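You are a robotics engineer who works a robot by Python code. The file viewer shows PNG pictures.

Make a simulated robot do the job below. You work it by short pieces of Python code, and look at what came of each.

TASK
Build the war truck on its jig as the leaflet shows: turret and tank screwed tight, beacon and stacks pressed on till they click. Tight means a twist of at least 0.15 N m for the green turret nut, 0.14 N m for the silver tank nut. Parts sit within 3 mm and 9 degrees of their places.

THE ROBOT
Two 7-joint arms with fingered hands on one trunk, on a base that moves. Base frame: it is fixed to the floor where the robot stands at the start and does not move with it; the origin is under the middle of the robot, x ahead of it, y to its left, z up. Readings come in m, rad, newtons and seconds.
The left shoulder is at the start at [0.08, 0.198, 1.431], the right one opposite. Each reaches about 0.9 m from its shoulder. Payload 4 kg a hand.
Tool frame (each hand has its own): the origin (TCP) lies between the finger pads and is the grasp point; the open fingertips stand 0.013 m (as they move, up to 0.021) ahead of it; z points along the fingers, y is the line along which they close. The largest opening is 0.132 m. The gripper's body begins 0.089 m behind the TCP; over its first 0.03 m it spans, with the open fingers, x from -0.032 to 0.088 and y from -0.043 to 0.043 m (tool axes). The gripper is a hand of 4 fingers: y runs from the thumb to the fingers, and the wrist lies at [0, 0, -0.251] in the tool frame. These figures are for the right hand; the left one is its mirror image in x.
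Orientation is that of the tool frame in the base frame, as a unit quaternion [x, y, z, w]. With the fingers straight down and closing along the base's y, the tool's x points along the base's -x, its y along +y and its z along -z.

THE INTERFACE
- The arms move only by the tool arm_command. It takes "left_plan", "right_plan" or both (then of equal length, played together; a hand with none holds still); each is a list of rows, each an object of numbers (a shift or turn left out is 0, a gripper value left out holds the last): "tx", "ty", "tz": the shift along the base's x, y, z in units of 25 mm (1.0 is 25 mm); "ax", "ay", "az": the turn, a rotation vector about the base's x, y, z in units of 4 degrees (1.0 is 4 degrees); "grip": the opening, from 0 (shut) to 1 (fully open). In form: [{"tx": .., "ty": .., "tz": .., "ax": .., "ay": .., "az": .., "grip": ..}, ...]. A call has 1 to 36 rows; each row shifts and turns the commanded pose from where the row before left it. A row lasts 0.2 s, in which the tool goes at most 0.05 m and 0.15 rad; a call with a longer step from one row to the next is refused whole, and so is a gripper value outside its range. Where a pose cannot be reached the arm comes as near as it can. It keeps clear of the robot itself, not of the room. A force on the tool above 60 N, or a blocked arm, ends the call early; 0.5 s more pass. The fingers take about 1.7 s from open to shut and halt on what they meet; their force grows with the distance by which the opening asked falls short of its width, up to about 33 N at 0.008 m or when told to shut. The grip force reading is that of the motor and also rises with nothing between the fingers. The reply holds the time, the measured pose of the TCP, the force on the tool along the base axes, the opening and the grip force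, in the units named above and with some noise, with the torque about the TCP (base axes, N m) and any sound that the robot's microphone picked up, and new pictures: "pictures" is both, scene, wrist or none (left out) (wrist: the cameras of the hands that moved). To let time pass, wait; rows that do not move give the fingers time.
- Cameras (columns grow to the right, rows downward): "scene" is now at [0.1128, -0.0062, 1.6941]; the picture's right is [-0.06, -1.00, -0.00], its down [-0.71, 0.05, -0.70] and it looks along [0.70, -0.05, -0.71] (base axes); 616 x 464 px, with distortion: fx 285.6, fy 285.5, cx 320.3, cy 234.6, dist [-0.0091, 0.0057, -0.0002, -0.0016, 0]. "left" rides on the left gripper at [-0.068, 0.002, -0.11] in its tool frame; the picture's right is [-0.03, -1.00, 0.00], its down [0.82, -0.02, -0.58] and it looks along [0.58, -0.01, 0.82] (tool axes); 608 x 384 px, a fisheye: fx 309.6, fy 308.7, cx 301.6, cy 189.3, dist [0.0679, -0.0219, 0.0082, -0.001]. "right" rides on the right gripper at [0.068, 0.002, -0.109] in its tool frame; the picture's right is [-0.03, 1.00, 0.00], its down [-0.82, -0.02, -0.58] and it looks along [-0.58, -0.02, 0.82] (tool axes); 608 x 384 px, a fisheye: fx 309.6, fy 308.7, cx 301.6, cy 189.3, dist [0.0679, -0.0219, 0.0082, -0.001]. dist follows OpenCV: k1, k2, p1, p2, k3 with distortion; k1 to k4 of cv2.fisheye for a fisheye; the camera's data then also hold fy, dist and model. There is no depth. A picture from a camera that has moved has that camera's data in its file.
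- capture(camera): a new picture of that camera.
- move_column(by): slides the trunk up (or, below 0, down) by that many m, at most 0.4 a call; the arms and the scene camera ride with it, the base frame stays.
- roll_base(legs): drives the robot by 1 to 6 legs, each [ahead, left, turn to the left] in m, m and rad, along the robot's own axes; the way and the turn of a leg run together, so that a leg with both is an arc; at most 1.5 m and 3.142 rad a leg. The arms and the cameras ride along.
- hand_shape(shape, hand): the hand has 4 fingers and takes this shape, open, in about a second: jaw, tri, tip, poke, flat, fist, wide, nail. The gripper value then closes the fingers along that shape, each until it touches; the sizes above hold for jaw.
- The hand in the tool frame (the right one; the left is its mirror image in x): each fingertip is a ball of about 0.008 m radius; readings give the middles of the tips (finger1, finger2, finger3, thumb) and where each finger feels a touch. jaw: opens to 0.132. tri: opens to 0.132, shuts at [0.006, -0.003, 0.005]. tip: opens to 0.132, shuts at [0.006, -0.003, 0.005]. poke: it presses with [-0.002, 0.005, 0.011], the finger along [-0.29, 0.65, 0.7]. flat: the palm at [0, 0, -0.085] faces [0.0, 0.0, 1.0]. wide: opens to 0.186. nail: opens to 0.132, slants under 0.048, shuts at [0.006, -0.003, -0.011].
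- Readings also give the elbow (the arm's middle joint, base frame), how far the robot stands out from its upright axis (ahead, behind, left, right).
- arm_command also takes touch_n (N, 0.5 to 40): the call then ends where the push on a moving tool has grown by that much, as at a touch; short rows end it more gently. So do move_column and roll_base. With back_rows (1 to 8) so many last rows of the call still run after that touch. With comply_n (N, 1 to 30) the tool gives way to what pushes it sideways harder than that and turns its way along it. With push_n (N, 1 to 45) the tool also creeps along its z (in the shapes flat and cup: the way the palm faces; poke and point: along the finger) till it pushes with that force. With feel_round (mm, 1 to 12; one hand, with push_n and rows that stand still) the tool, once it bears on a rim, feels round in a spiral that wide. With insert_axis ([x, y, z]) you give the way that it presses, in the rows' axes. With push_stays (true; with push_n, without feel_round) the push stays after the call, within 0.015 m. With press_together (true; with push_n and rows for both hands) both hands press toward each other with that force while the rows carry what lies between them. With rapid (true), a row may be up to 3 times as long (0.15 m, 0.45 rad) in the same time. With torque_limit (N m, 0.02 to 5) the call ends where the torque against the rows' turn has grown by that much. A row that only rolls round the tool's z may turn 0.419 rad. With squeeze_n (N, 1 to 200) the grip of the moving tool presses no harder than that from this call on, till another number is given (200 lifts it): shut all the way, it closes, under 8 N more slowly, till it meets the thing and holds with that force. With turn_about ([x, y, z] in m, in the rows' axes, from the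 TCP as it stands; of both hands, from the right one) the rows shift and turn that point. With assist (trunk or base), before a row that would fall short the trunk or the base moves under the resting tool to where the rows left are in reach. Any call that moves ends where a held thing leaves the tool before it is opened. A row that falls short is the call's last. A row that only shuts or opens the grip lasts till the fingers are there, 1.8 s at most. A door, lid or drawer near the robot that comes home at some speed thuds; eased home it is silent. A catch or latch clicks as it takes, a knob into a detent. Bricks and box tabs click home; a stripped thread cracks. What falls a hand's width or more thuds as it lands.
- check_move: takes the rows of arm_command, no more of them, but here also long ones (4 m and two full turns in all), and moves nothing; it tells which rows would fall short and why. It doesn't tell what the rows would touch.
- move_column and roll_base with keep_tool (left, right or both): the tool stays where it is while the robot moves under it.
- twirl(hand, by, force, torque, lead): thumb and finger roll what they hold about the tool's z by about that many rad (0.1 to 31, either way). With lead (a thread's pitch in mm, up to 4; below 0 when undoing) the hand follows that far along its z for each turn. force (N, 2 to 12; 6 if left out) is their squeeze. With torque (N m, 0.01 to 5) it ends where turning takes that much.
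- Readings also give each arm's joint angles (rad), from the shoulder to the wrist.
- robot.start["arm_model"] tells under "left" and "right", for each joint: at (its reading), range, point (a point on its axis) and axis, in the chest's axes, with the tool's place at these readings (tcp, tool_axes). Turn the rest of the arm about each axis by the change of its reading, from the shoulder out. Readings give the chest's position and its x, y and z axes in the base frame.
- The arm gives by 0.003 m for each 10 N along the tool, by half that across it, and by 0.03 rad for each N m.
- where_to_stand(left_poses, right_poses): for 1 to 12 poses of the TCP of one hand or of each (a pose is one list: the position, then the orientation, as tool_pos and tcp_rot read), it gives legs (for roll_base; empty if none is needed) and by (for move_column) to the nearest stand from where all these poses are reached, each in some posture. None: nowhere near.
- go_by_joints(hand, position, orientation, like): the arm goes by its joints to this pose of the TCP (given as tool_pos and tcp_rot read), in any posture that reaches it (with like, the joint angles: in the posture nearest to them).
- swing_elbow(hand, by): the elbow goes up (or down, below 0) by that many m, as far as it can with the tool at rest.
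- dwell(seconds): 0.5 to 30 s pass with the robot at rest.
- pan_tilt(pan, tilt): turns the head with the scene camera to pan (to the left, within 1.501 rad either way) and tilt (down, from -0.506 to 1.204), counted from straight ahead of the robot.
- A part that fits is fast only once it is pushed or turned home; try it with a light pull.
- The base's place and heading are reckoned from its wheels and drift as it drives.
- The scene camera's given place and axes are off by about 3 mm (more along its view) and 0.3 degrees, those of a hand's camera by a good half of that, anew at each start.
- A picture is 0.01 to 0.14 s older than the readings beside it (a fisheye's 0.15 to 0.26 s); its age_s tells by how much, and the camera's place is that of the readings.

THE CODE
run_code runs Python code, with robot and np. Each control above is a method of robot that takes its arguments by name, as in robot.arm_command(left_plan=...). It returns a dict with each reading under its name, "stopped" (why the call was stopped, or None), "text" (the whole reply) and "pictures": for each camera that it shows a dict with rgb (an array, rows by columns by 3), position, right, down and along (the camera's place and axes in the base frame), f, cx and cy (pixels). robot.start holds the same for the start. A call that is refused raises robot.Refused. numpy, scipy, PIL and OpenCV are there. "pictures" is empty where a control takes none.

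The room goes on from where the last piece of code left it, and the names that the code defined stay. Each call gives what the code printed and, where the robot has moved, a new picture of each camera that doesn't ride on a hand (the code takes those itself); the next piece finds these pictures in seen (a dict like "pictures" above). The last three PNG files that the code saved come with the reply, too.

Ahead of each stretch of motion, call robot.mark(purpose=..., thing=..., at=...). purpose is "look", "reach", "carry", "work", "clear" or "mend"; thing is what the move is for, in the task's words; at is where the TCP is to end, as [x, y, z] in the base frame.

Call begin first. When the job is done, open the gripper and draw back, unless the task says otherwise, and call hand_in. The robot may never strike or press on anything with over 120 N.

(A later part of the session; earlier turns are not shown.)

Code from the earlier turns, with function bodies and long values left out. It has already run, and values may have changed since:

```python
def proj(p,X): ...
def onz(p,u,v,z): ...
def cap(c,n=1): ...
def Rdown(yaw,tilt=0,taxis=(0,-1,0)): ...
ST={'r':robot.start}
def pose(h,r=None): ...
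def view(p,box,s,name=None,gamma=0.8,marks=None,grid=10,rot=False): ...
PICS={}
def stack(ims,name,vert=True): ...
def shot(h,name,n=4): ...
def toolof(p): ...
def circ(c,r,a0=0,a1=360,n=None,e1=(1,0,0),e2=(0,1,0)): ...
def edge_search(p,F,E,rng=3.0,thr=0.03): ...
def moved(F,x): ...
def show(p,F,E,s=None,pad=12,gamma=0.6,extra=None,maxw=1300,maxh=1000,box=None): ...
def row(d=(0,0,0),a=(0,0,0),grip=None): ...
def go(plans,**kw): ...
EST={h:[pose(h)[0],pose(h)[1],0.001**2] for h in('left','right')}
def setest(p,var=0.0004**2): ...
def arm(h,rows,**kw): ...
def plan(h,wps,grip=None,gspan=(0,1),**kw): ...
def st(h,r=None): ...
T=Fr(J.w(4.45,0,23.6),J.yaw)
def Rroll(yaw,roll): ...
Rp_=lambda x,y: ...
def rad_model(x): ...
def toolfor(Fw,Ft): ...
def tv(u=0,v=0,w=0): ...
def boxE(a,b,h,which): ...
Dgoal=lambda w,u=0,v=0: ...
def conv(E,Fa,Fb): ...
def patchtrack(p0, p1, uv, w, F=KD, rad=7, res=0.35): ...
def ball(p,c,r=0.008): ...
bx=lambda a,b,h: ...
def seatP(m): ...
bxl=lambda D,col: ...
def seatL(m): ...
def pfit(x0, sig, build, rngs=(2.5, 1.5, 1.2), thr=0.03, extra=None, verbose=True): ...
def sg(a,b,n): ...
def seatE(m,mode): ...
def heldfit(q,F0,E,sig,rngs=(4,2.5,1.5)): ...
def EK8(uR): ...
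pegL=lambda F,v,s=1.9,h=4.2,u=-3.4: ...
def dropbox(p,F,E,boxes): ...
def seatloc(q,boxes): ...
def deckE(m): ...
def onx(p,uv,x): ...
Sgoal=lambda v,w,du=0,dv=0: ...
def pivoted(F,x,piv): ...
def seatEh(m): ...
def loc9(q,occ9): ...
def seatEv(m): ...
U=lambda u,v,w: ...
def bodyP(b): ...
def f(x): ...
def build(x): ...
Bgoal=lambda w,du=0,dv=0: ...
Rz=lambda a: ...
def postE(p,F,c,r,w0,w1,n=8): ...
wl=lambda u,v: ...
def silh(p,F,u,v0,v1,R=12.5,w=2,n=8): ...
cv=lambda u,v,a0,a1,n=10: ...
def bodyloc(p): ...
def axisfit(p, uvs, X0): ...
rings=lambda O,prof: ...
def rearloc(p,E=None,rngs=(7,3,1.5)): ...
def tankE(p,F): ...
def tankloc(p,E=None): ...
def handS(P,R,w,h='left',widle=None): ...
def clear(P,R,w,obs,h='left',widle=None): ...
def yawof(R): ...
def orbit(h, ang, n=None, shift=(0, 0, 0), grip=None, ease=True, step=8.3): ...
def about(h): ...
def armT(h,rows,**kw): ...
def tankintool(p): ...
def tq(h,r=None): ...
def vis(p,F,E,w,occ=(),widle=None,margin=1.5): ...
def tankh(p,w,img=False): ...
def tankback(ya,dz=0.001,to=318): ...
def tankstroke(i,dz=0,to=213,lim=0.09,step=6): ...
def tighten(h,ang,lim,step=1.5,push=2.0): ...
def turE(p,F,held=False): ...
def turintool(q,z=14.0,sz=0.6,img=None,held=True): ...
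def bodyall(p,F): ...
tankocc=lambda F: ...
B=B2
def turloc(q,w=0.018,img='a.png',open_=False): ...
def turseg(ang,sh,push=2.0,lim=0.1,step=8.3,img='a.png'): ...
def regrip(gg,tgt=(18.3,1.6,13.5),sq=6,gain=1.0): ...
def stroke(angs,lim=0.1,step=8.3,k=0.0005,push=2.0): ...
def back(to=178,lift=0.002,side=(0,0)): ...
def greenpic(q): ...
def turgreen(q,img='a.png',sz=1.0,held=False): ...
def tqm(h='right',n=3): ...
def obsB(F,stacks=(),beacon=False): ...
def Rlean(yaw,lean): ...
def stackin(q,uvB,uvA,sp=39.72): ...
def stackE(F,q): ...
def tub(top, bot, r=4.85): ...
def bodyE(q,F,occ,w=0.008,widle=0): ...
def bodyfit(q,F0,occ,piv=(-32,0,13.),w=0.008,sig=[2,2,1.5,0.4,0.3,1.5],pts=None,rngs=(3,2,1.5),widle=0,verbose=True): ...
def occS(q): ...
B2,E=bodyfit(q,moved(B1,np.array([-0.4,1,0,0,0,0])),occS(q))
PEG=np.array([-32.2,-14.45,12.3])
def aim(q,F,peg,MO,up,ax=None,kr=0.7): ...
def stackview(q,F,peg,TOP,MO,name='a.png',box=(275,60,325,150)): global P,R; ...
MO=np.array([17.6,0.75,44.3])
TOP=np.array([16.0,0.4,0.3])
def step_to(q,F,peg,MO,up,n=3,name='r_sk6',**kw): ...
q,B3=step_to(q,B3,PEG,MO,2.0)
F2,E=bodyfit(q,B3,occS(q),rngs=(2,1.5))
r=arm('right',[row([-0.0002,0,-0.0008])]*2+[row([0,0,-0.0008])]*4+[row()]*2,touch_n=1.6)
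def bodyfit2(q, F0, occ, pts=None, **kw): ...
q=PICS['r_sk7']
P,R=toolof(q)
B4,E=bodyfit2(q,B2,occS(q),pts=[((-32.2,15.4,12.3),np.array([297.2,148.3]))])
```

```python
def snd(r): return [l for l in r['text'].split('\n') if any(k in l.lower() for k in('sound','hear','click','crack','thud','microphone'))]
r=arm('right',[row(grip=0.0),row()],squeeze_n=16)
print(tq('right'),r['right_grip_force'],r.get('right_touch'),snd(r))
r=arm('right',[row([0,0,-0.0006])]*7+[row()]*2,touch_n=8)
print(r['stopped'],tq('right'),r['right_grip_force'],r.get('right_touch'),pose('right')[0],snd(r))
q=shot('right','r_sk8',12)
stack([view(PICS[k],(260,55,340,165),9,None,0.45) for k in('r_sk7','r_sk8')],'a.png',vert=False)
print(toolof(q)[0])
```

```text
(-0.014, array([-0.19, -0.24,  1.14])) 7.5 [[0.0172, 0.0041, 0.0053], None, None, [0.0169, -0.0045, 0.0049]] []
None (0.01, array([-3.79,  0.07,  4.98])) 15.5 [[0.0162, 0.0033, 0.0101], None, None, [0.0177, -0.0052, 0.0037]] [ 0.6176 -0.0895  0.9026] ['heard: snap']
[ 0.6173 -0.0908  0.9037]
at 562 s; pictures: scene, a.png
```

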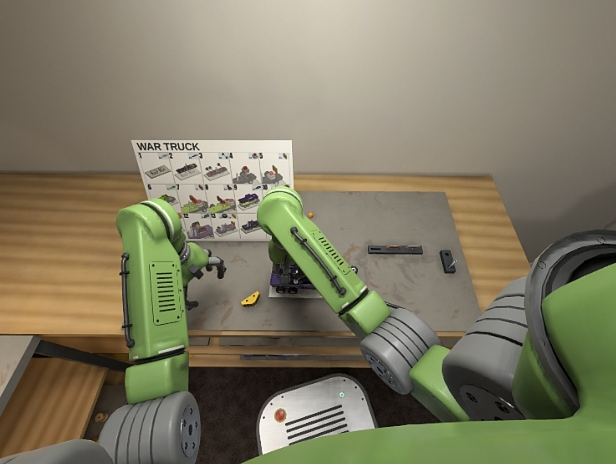

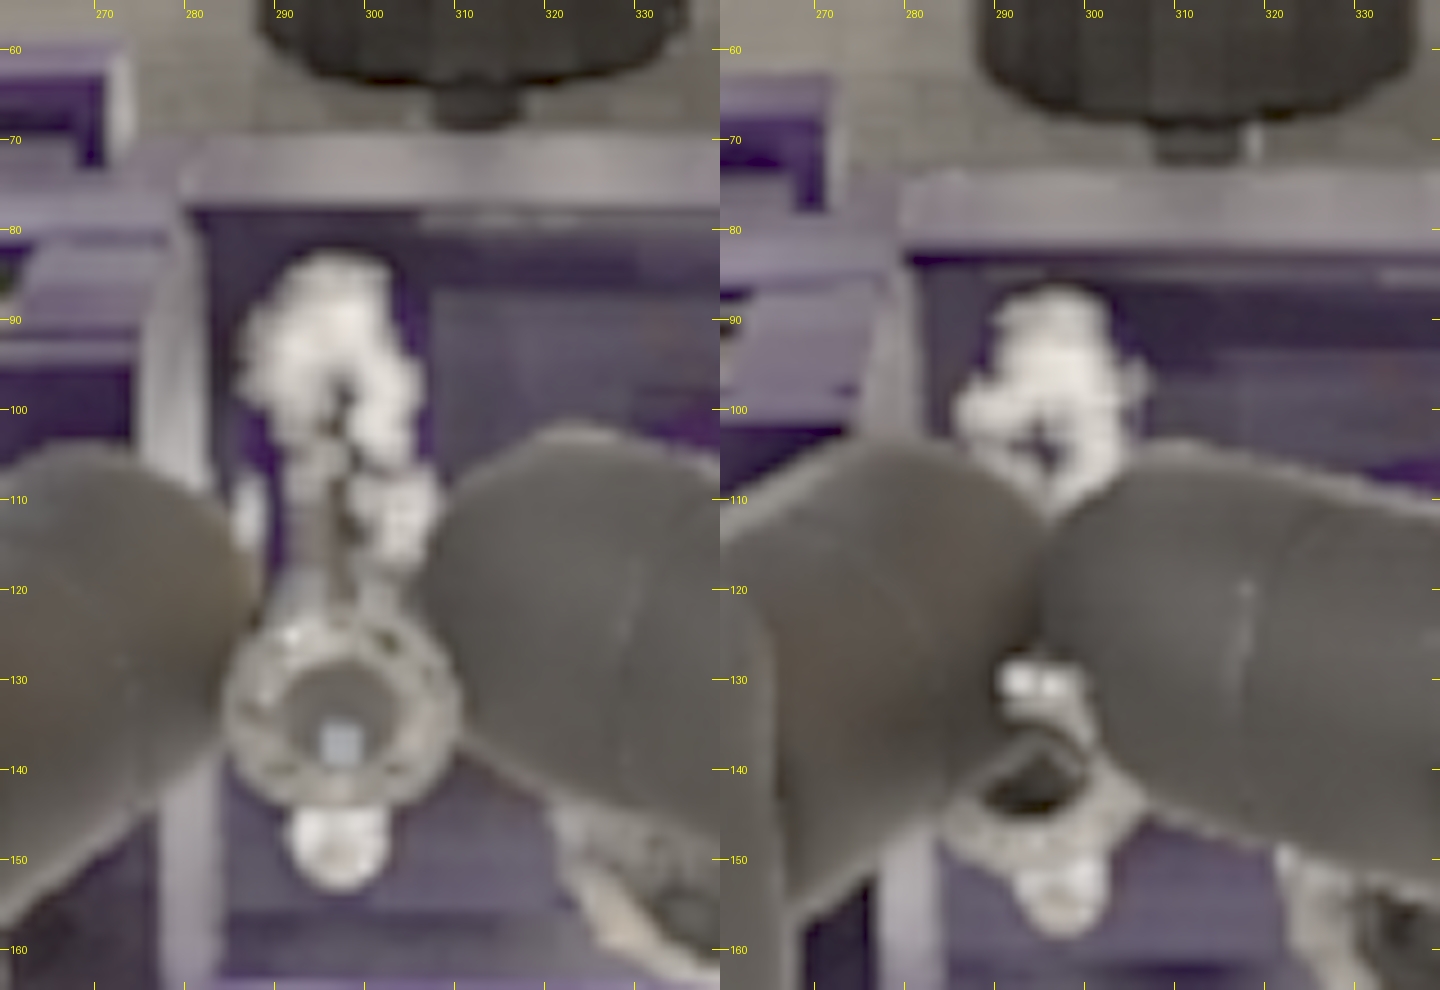

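```python
print(ST['r']['right_fingertips'],ST['r']['right_gripper_width'])
r=arm('right',[row(grip=0.017/0.132),row(),row()],squeeze_n=5)
print(r['stopped'],tq('right'),r['right_grip_force'],r.get('right_touch'),pose('right')[0],snd(r),r['right_fingertips'])
q=shot('right','r_sk9',12)
view(q,(230,50,380,175),7,'a.png',0.5)
```

```text
[[0.0177, 0.0053, 0.0031], [-0.0179, 0.0038, 0.0045], [-0.0184, -0.003, 0.0039], [0.0194, -0.0068, 0.0037]] 0.0012
None (0.008, array([-1.38,  0.45,  2.05])) 0.1 [None, None, None, [0.0216, -0.0171, 0.0138]] [ 0.6179 -0.0898  0.9044] ['heard: pop'] [[0.0192, 0.0105, 0.0043], [-0.0176, 0.0107, 0.0039], [-0.0176, -0.0109, 0.0038], [0.018, -0.0145, 0.0037]]
at 564 s; pictures: scene, a.png
```

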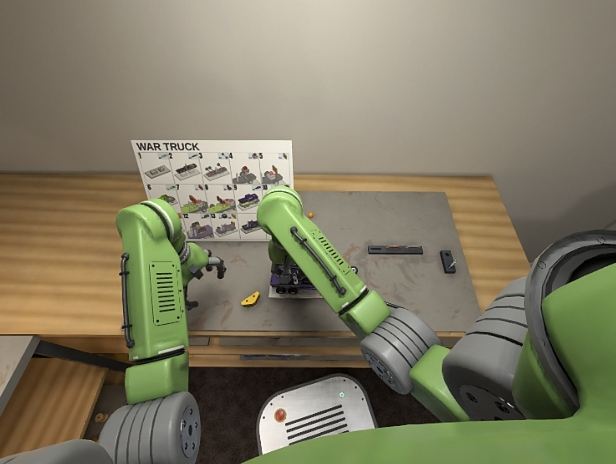

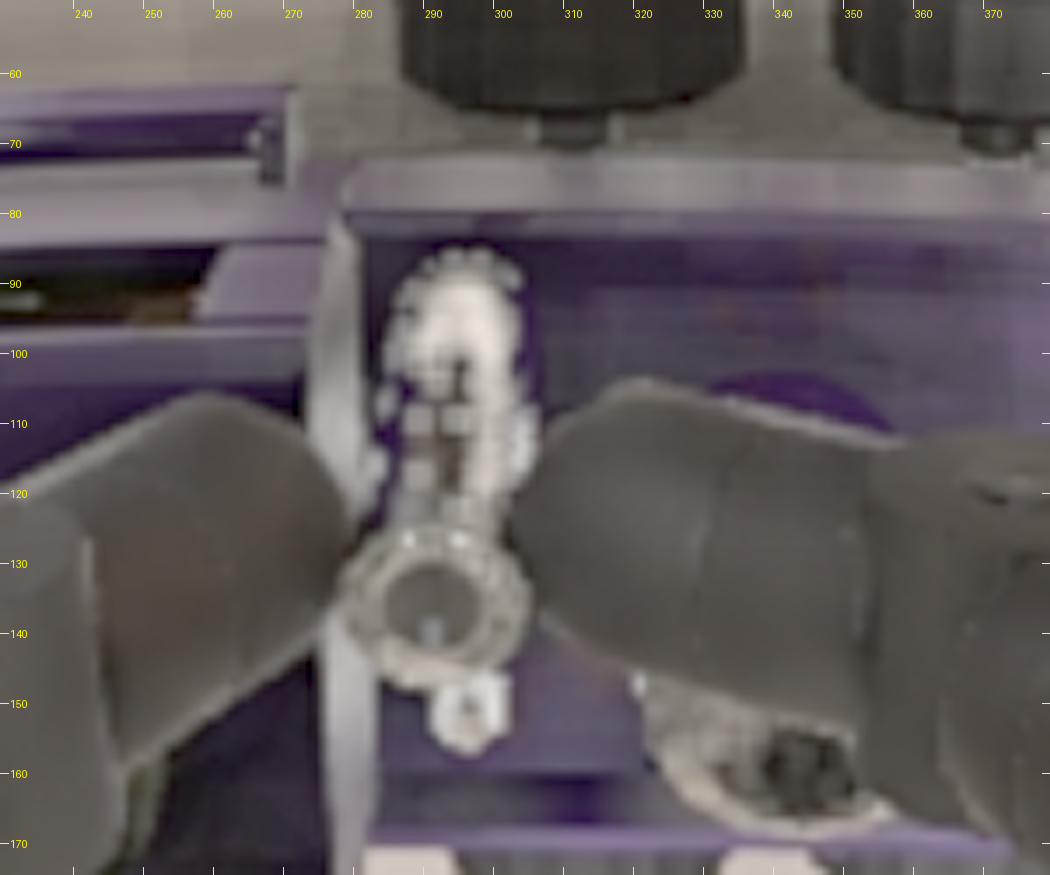

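```python
robot.mark(purpose='mend',thing='stack',at=[float(x) for x in pose('right')[0]+[0,0,0.002]])
r=arm('right',[row([0,-0.0006,0.001],grip=0.02/0.132),row([0,-0.0006,0.0012]),row(grip=0.02/0.132),row(),row()],squeeze_n=8)
print(r['stopped'],tq('right'),r['right_grip_force'],r.get('right_touch'),pose('right')[0],snd(r),r['right_fingertips'],r['right_gripper_width'])
q=shot('right','r_sk10',12)
view(q,(230,50,380,175),7,'a.png',0.5)
```

```text
None (0.01, array([0.29, 0.56, 2.41])) 0.1 [None, None, None, [0.0179, -0.0214, 0.0146]] [ 0.6193 -0.0903  0.9048] [] [[0.0178, 0.0184, 0.0053], [-0.0175, 0.0183, 0.0046], [-0.0177, -0.0185, 0.0044], [0.0193, -0.0183, 0.0053]] 0.0208
at 566 s; pictures: scene, a.png
```

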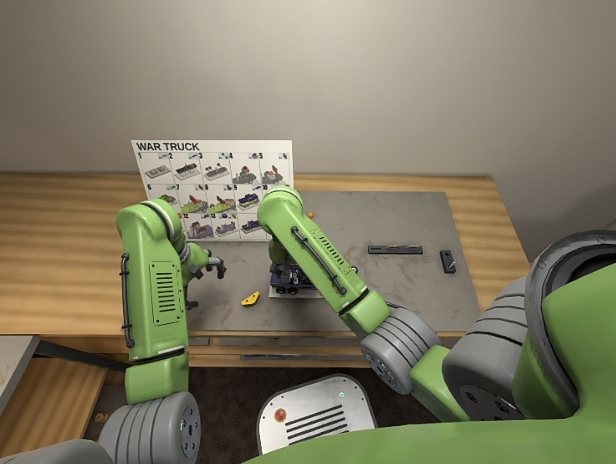

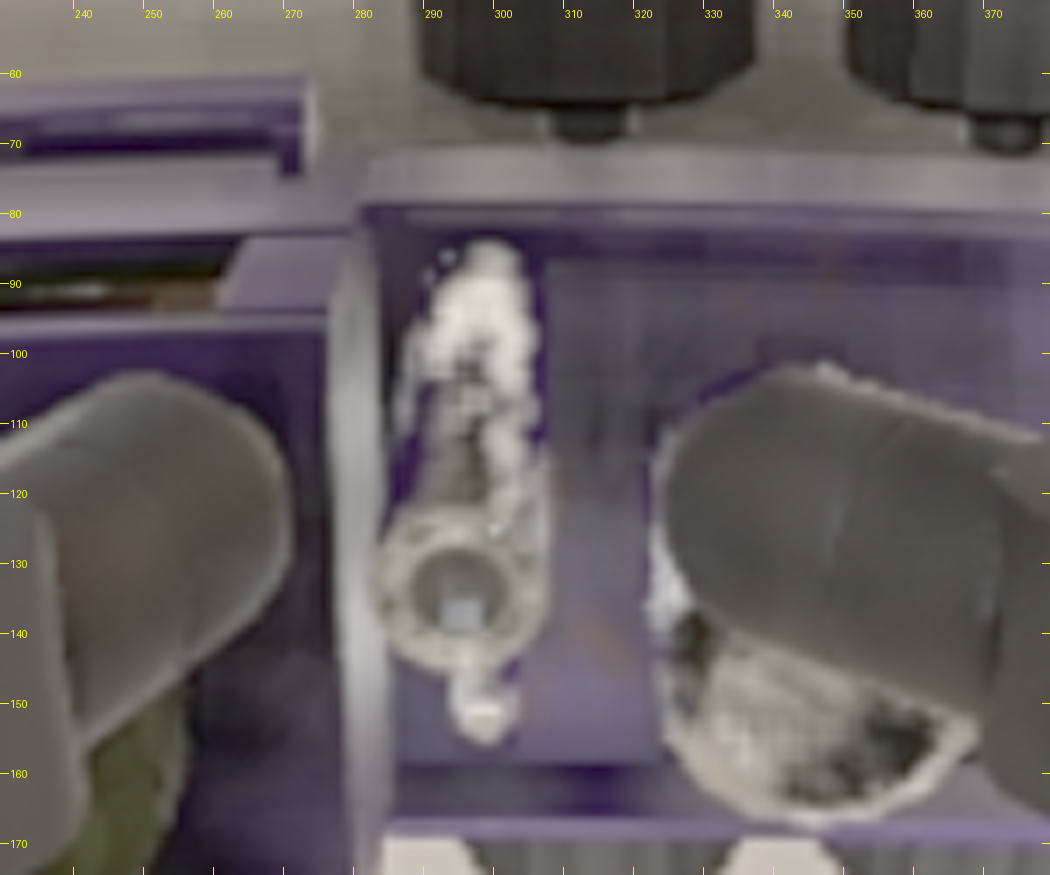

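```python
P,R=toolof(q);X=onz(q,295.2,133.7,(P+R@np.array([0,0,0.0]))[2]);g=R.T@(X-P)*1000;print(g)
d=R@np.array([g[0]-18,g[1]-0.5,-15])/1000;print(d)
robot.mark(purpose='mend',thing='stack',at=[float(x) for x in P+d])
r=arm('right',[row([0,0,d[2]*0.2]),row([d[0]*.3,d[1]*.3,d[2]*.35]),row([d[0]*.4,d[1]*.4,d[2]*.35]),row([d[0]*.3,d[1]*.3,d[2]*.1]),row(),row()])
print(tq('right'),r.get('right_touch'),snd(r))
q=shot('right','r_sk11',12)
view(q,(230,50,380,175),7,'a.png',0.5);print(toolof(q)[0]-P)
```

```text
[15.883  -0.4367 -0.1275]
[ 0.002  -0.0005  0.015 ]
(0.022, array([-0.1 , -0.45,  0.13])) None []
[ 0.0037 -0.0016  0.0146]
at 567 s; pictures: scene, a.png
```

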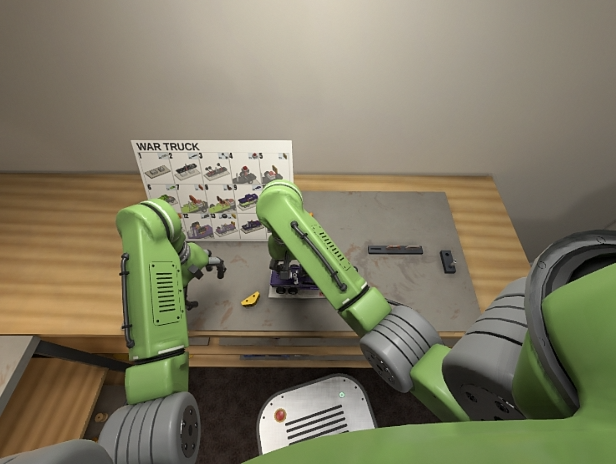

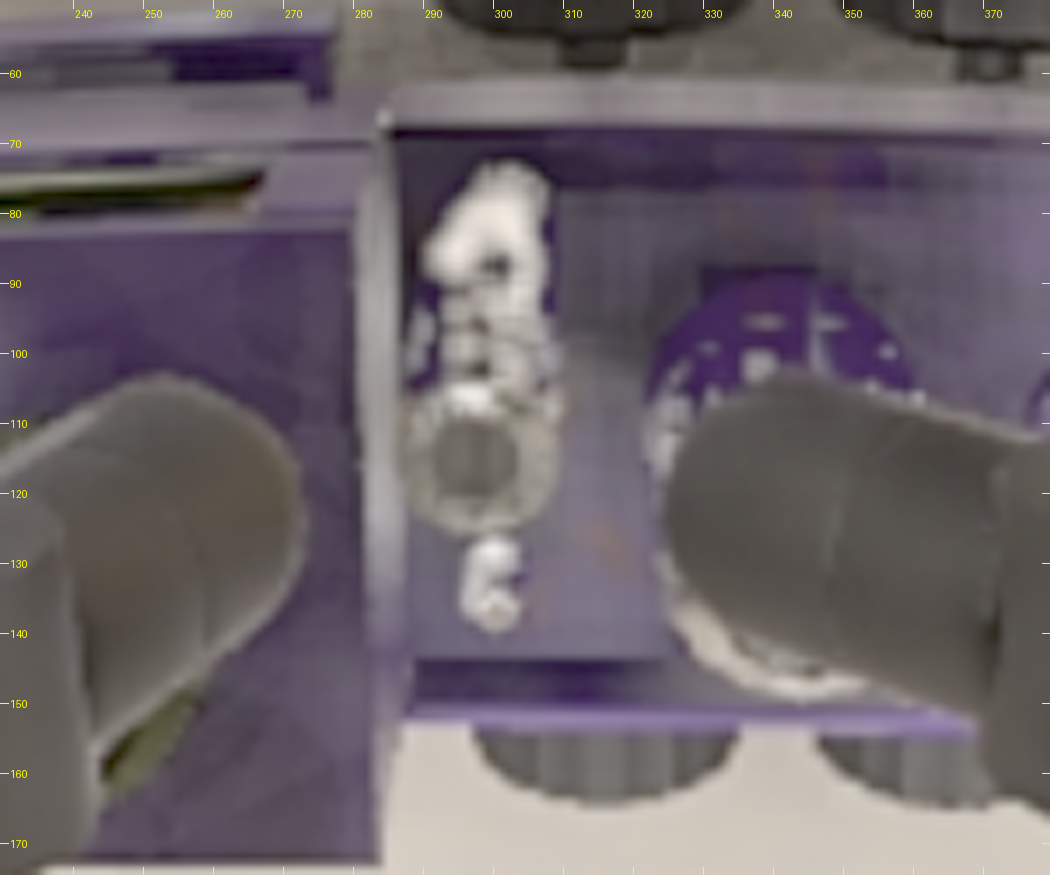

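```python
def occ2(F,stacks=(-1,),beacon=False):
    o=tankocc(F)+[(F.w(0,0,44),13)]
    for s in stacks: o+=[(F.w(-32,15*s,z),6.5) for z in range(6,52,4)]
    if beacon: o+=[(F.w(0,0,z),9) for z in(54,60,64)]
    return o
q=PICS['r_sk11'];P,R=toolof(q)
B5,E=bodyfit2(q,B2,occ2(B2),w=0.02,widle=None,pts=[((-32.2,15.4,12.3),np.array([300.0,136.3]))])
show(q,B5,E,box=(170,40,450,185),s=4.5,extra=[(B5.w(circ(PEG*[1,1,0]+[0,0,4],4.85,n=16)[:,:3]),(255,0,0)),(B5.w(circ((-32.2,15.4,12.3),2.35,n=12)[:,:3]),(255,0,0))]).save('b.png')
for w in(48,49,50,51,52):
    X=onz(q,297.3,115.3,B5.w(-32,-15,w)[2]);print(w,B5.l(X).round(2),(R.T@(X-P)*1000).round(2))
print(B.l(B5.O),B5.yaw-T.yaw,np.degrees(B5.R[2,:2]))
```

```text
box (170, 40, 450, 185) s 4.5
48 [-31.53 -13.14  48.01] [16.17  0.11 18.14]
49 [-31.56 -13.57  49.01] [16.58  0.14 17.13]
50 [-31.58 -14.    50.  ] [16.98  0.17 16.13]
51 [-31.61 -14.43  51.  ] [17.38  0.2  15.12]
52 [-31.64 -14.86  52.  ] [17.79  0.23 14.11]
[1.7533 1.9258 0.3335] -2.6589283228385057 [ 0.8632 -0.4969]
at 567 s; pictures: b.png
```

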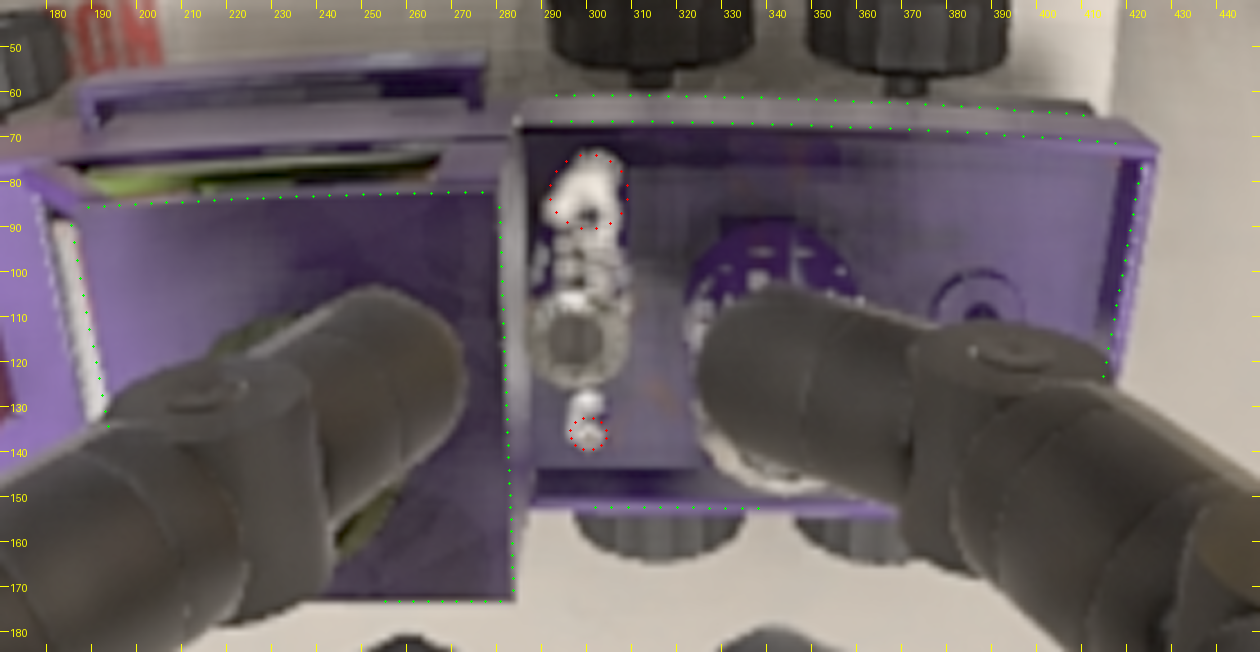

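```python
robot.mark(purpose='work',thing='stack',at=[float(x) for x in P-[0,0,0.006]])
r=arm('right',[row(grip=0.0),row()],squeeze_n=8)
print(tq('right'),r['right_grip_force'],r.get('right_touch'),snd(r),r['right_fingertips'])
q=shot('right','r_sk12',6)
view(q,(230,50,380,175),7,'a.png',0.5)
```

```text
(-0.001, array([ 0.22, -0.08,  0.79])) 8.3 None ['heard: snap'] [[0.0181, 0.0068, 0.0051], [-0.0178, 0.0049, 0.0042], [-0.0174, -0.0074, 0.0047], [0.0192, -0.0042, 0.0053]]
at 569 s; pictures: scene, a.png
```

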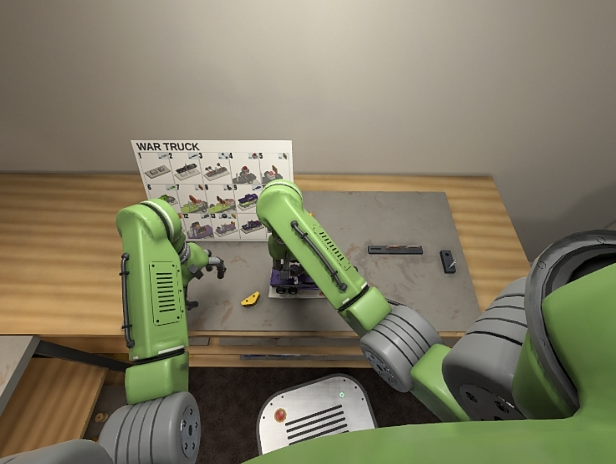

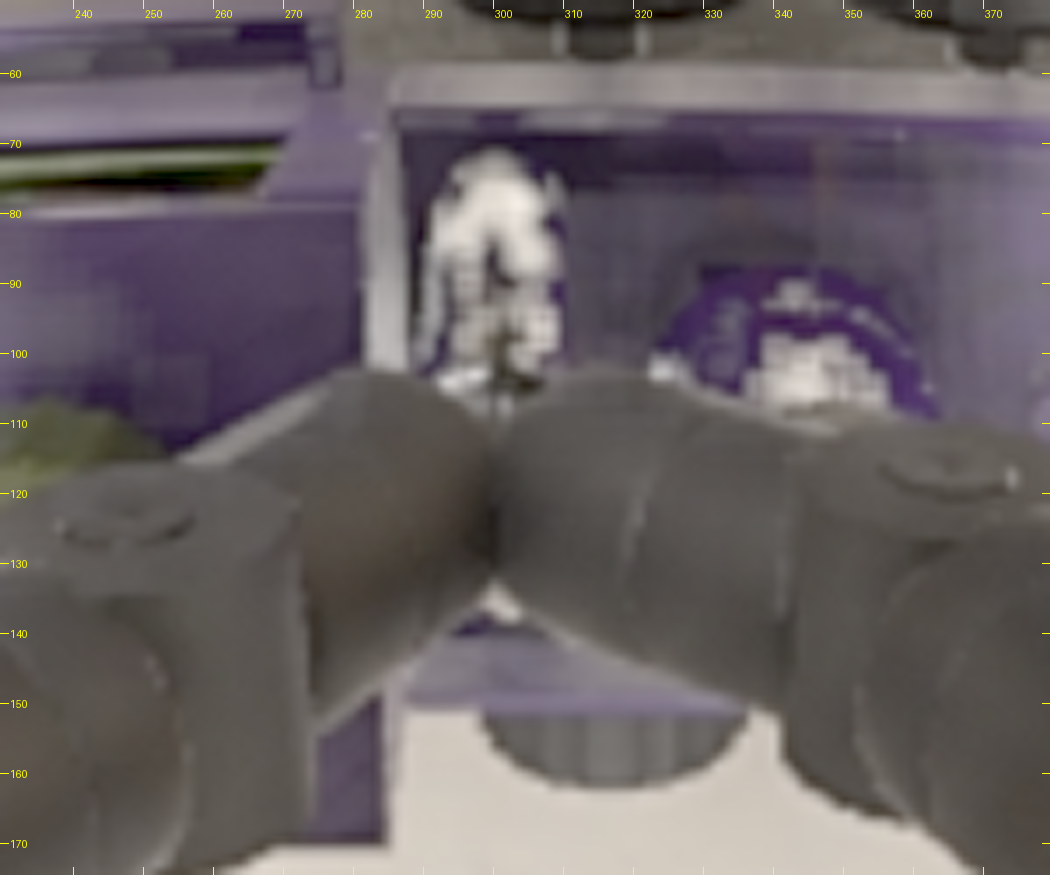

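```python
z0=pose('right')[0][2]
r=arm('right',[row([0,0,-0.0006])]*8+[row()]*2,touch_n=4.5)
print(r['stopped'],tq('right'),r['right_grip_force'],r.get('right_touch'),pose('right')[0],z0,snd(r),r['right_fingertips'])
q=shot('right','r_sk13',10)
view(q,(230,50,380,175),7,'a.png',0.5)
B6,E=bodyfit2(q,B5,occ2(B5),w=0.0,widle=0);P,R=toolof(q);print(B6.l(P+R@np.array([0.018,0.001,0.005])))
```

```text
stopped in row 6 (right hand): the force on the tool changed by as much as was asked; the commanded pose now lies on the row's line, as far along as the tool got (0.011, array([0. , 0.6, 1.6])) 7.7 None [ 0.6213 -0.0922  0.9196] 0.9198 [] [[0.0181, 0.0068, 0.0051], [-0.0178, 0.0049, 0.0042], [-0.0175, -0.0072, 0.0049], [0.019, -0.0038, 0.0053]]
[-31.3054 -14.0285  61.5147]
at 570 s; pictures: scene, a.png
```

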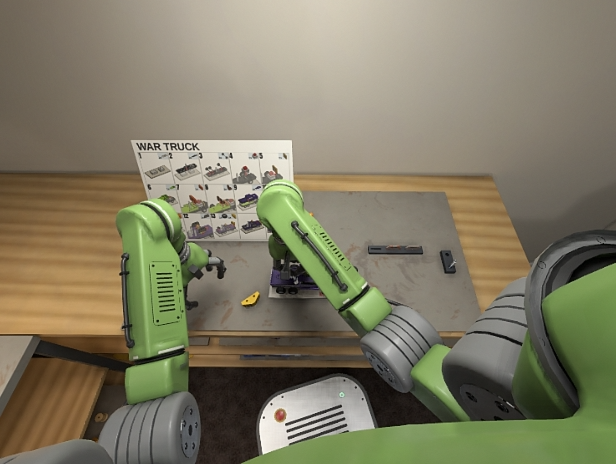

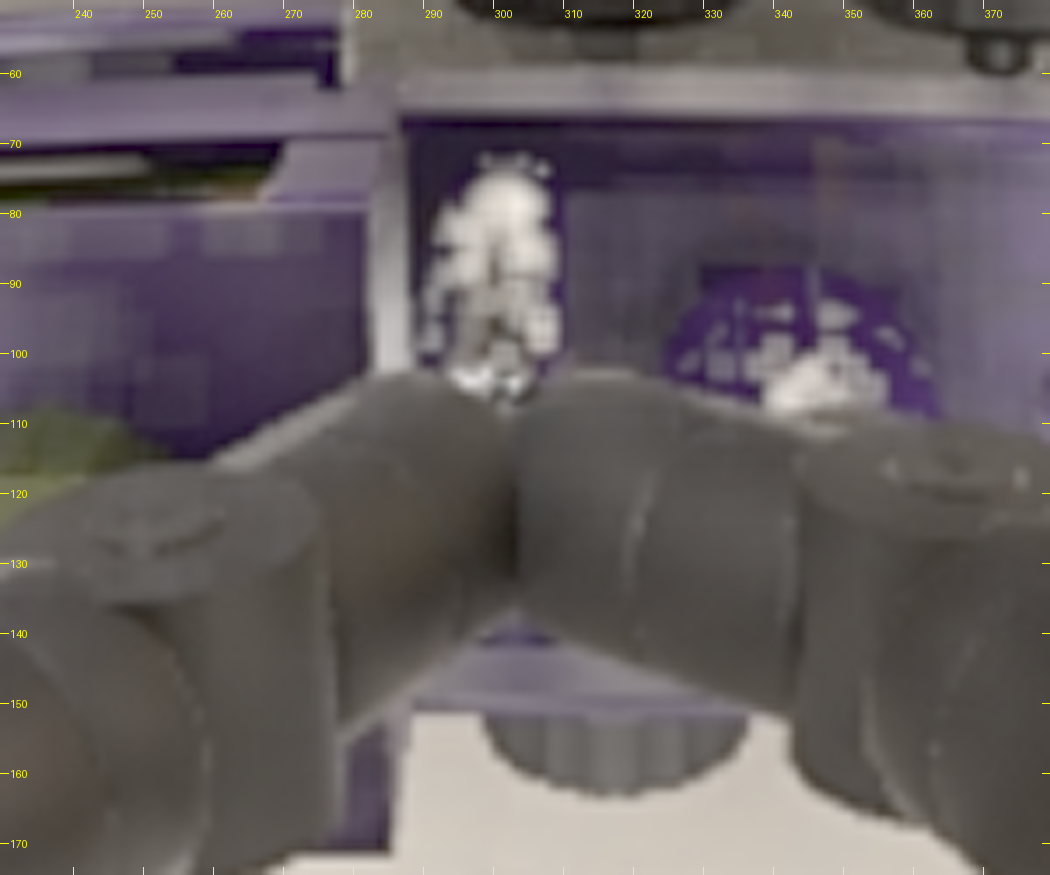

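```python
setest(q);P,R=toolof(q)
SA=np.array([0.6826,-0.5329,0.8642]);Rp=Rdown(2);Pp=SA+[0,0,0.0015]-Rp@np.array([0.018,0.0008,0.005])
robot.mark(purpose='clear',thing='stack',at=[float(x) for x in P+[0,0,0.02]])
r=arm('right',[row([0,0,0.002]),row([0,0,0.006]),row([0,0,0.008])]);print(snd(r),tq('right'))
P1=EST['right'][0]
wps=[(P1+[0.008,-0.012,0.008],R),(np.array([0.685,-0.28,0.945]),Rp),(Pp+[0,0.01,0.04],Rp),(Pp,Rp)]
rows=plan('right',wps,grip=0.020/0.132,gspan=(0.15,0.8),slow_end=0.04,blend=0.02)
robot.mark(purpose='reach',thing='stack',at=[float(x) for x in Pp])
r=go({'right':rows+[row()]*2},squeeze_n=8);st('right')
q=shot('right','r_sl1',8);view(q,(255,50,350,160),8,'a.png',0.7,marks=[(np.array([SA]),(255,0,0))])
s=cap('scene',10);PICS['s_12']=s;view(s,(260,250,360,305),12,'b.png')
```

```text
[] (-0.034, array([-0.8, -0.2, -1. ]))
t 575.7 right [ 0.7009 -0.5313  0.8691] est [ 0.7008 -0.5317  0.8694] yaw 2.2 F [0.9, 0.8, -1.1] M [0.02, 0.0, -0.04] w 0.0186 gf 0.0 ['stops so far: 1'] []
at 576 s; pictures: scene, a.png, b.png
```

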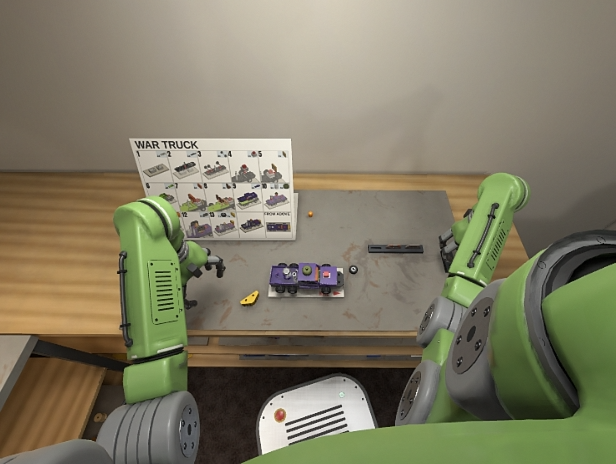

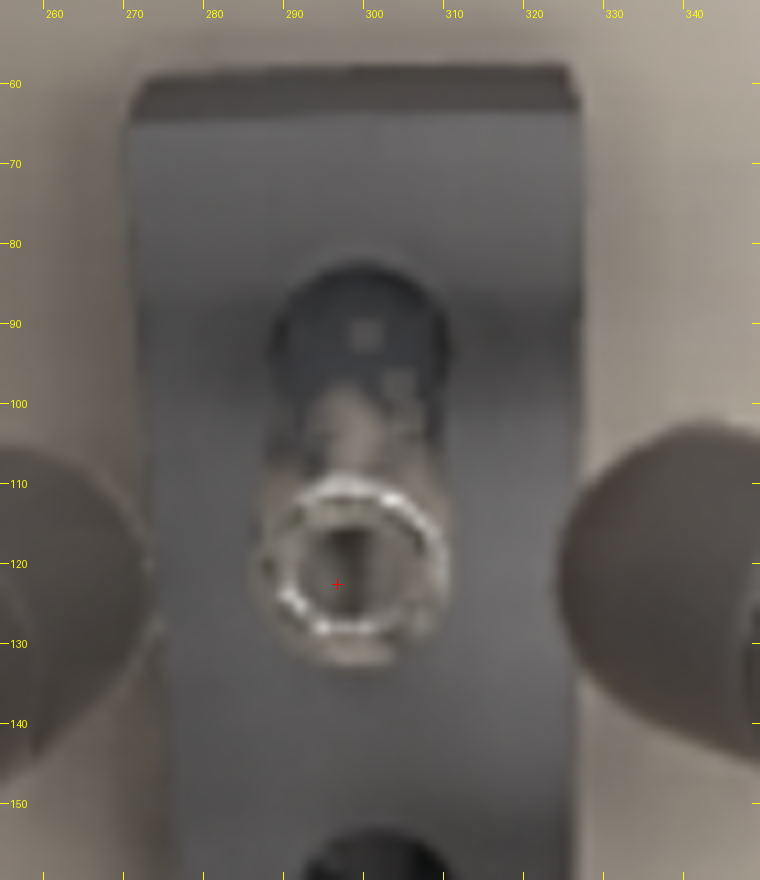

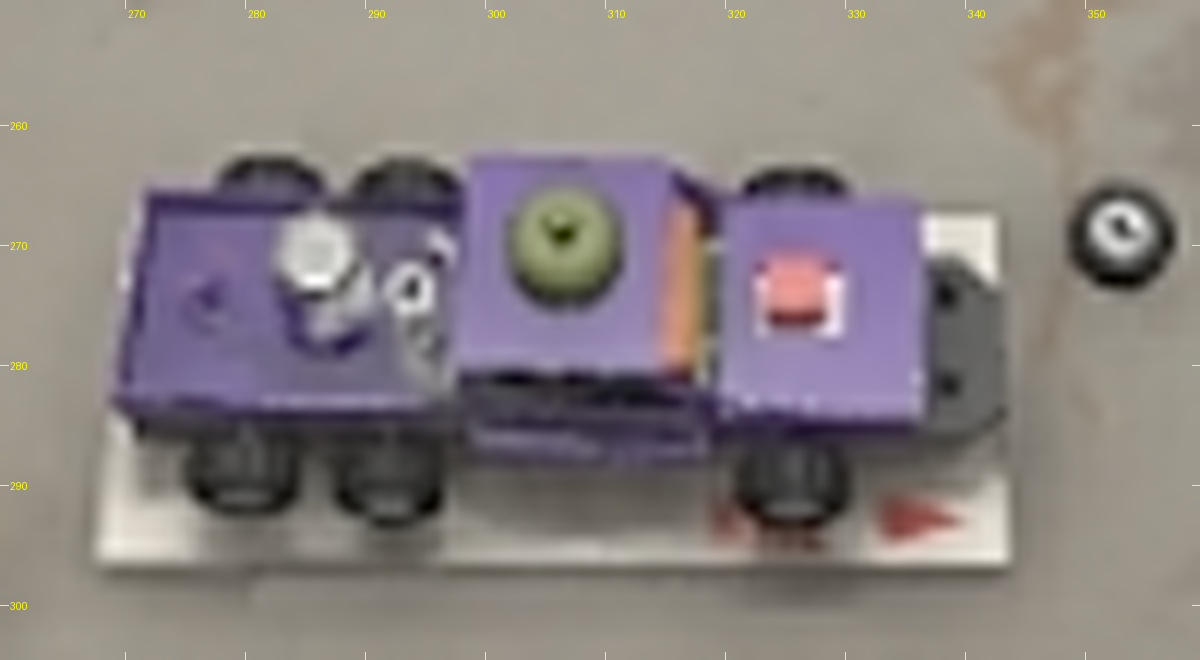

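```python
P,R=toolof(q);X=onz(q,298.7,120.5,(P+R@np.array([0,0,0.0052]))[2]);g=R.T@(X-P)*1000;print(g,P)
d=R@np.array([g[0]-18.4,g[1]-0.7,g[2]+1.0])/1000
robot.mark(purpose='reach',thing='stack',at=[float(x) for x in P+d])
r=arm('right',[row([d[0]*.5,d[1]*.5,d[2]*.3],grip=0.016/0.132),row([d[0]*.5,d[1]*.5,d[2]*.4]),row([0,0,d[2]*.3]),row(),row()])
q=shot('right','r_sl2',8);view(q,(255,50,350,175),8,'a.png',0.7);print(toolof(q)[0],tq('right'))
```

```text
[19.1144  0.9571  5.2193] [ 0.7008 -0.5323  0.8693]
[ 0.6998 -0.531   0.8645] (-0.005, array([ 0.  , -0.25, -0.02]))
at 577 s; pictures: scene, a.png
```

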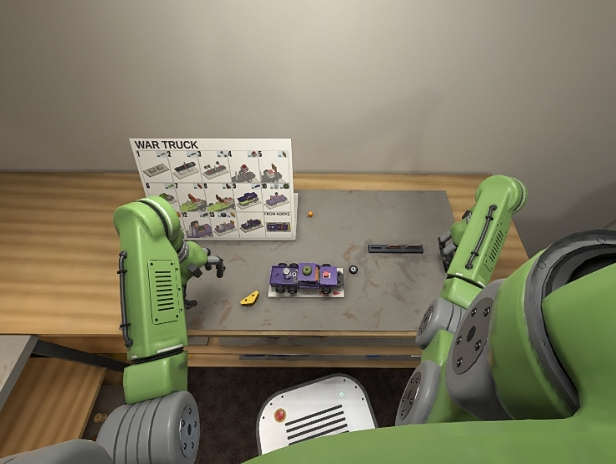

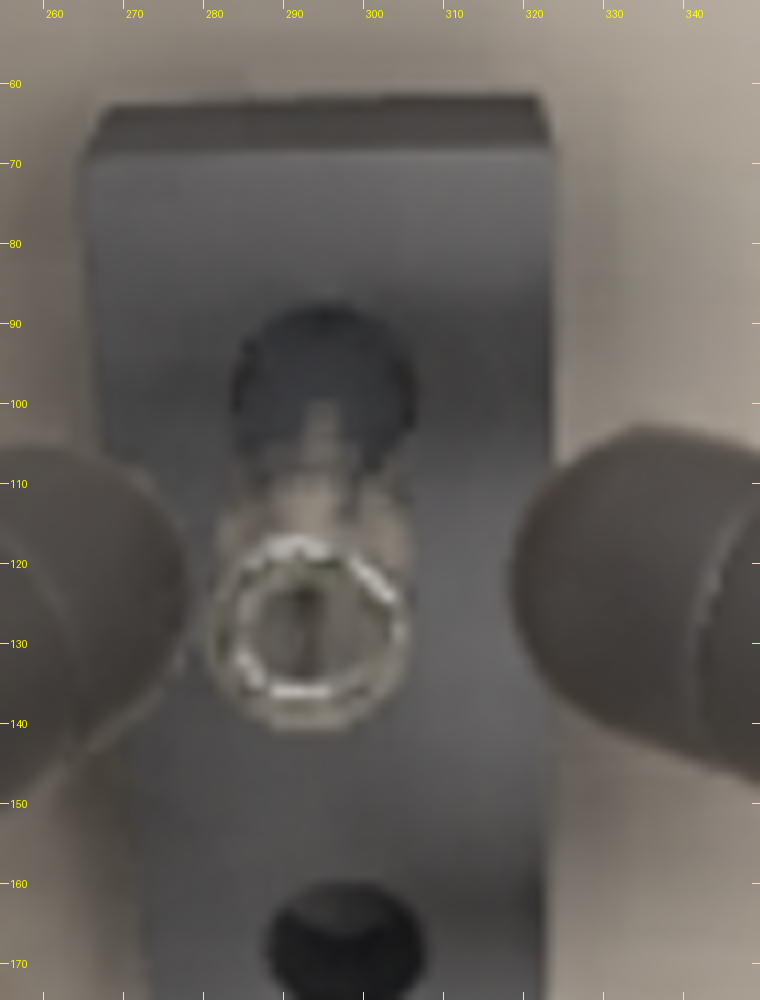

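```python
P,R=toolof(q);X=onz(q,293.3,128.7,(P+R@np.array([0,0,0.0002]))[2]);g=R.T@(X-P)*1000;print(g,P)
d=R@np.array([g[0]-18.3,g[1]-0.6,g[2]+1.0])/1000
r=arm('right',[row(d*.5),row(d*.5),row(),row()])
q=shot('right','r_sl3',8);view(q,(255,50,350,175),8,'a.png',0.7);print(toolof(q)[0],tq('right'))
```

```text
[17.8703 -1.0951  0.2044] [ 0.6998 -0.531   0.8645]
[ 0.7003 -0.533   0.8629] (0.003, array([0.32, 0.17, 0.31]))
at 578 s; pictures: scene, a.png
```

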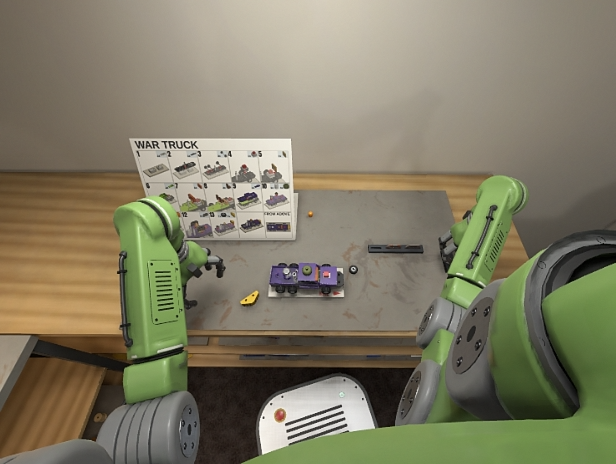

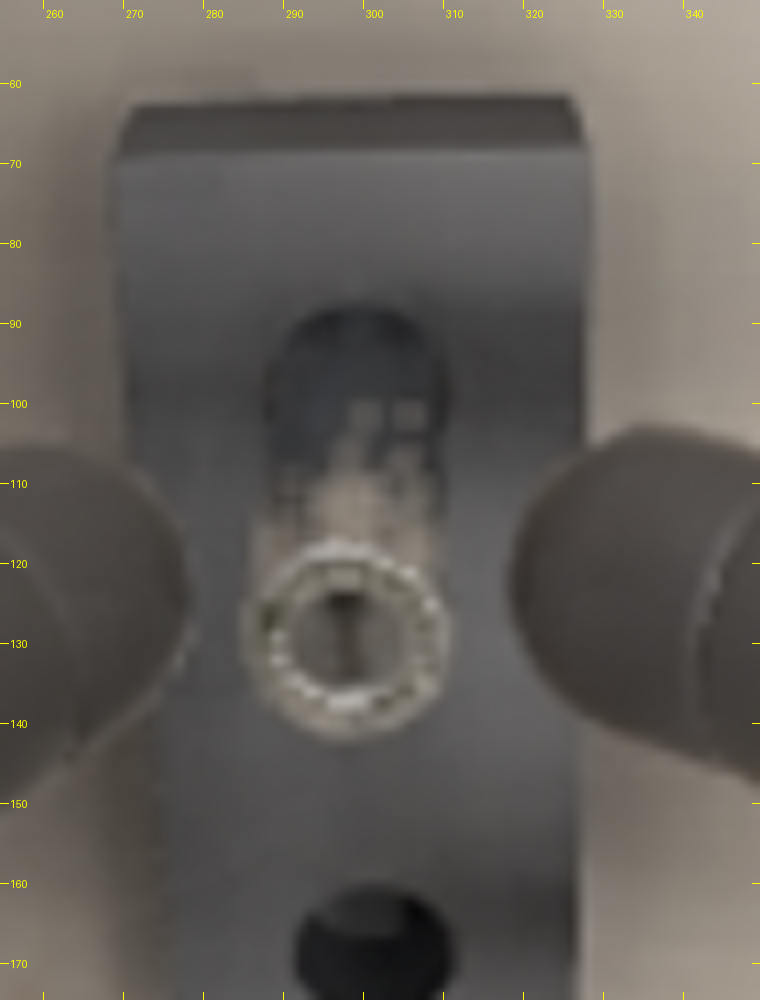

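```python
r=arm('right',[row(grip=0.0),row()],squeeze_n=5)
print(tq('right'),r['right_gripper_width'],r['right_grip_force'],r.get('right_touch'),r['right_fingertips'])
q=shot('right','r_sl4',8);im1=view(q,(265,60,335,155),8,None,0.7)
ok=r.get('right_touch') and r['right_touch'][0] is not None and r['right_touch'][3] is not None
if ok:
    setest(q);P,R=toolof(q)
    Rq=Rdown(0);MO=np.array([18.0,0.7,49.0]);TOP=np.array([18.0,0.6,-1.0])
    PEG2=np.array([-32.2,15.4,12.3])
    Pt=B2.w(-32.4,15,36)-Rq@MO/1000
    robot.mark(purpose='carry',thing='stack',at=[float(x) for x in Pt])
    wps=[(P+[0,0,0.034],R),(np.array([0.70,-0.33,0.945]),Rq),(np.array([0.695,-0.13,0.96]),Rq),(Pt+[0,0,0.018],Rq),(Pt,Rq)]
    rows=plan('right',wps,slow_start=0.06,slow_end=0.04,blend=0.015)
    print(len(rows),Pt,[round(x['tz']*25,1) for x in rows])
    r=go({'right':rows+[row()]*2});st('right');print(snd(r))
    q=shot('right','r_sl5',14);stack([im1,view(q,(265,40,335,155),8,None,0.55)],'a.png',vert=False)
    view(q,(150,0,460,200),4,'b.png',0.55,marks=[(B2.w(PEG2[None]),(255,0,0))])
else: im1.save('a.png')
```

```text
(0.006, array([-0.02, -0.24,  0.3 ])) 0.0037 5.2 [[0.019, 0.0062, 0.0047], None, None, [0.0193, -0.0043, 0.0048]] [[0.0182, 0.0117, 0.0051], [-0.0186, 0.0076, 0.0031], [-0.0176, -0.006, 0.0035], [0.0189, -0.0098, 0.005]]
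17 [ 0.649  -0.0929  0.9389] [2.6, 12.1, 20.2, 9.5, 8.8, 8.8, 8.8, 8.8, 4.6, 2.9, 2.9, 2.9, 2.9, 0.4, -3.6, -13.8, -2.7]
t 583.4 right [ 0.6483 -0.0913  0.9379] est [ 0.6484 -0.0916  0.9381] yaw -0.0 F [-0.8, 0.1, 0.3] M [0.01, -0.01, -0.01] w 0.0027 gf 5.2 ['stops so far: 1'] [('right_touch', [[0.0198, 0.0054, 0.0047], None, None, [0.0173, -0.004, 0.0048]])]
[]
at 583 s; pictures: scene, a.png, b.png
```

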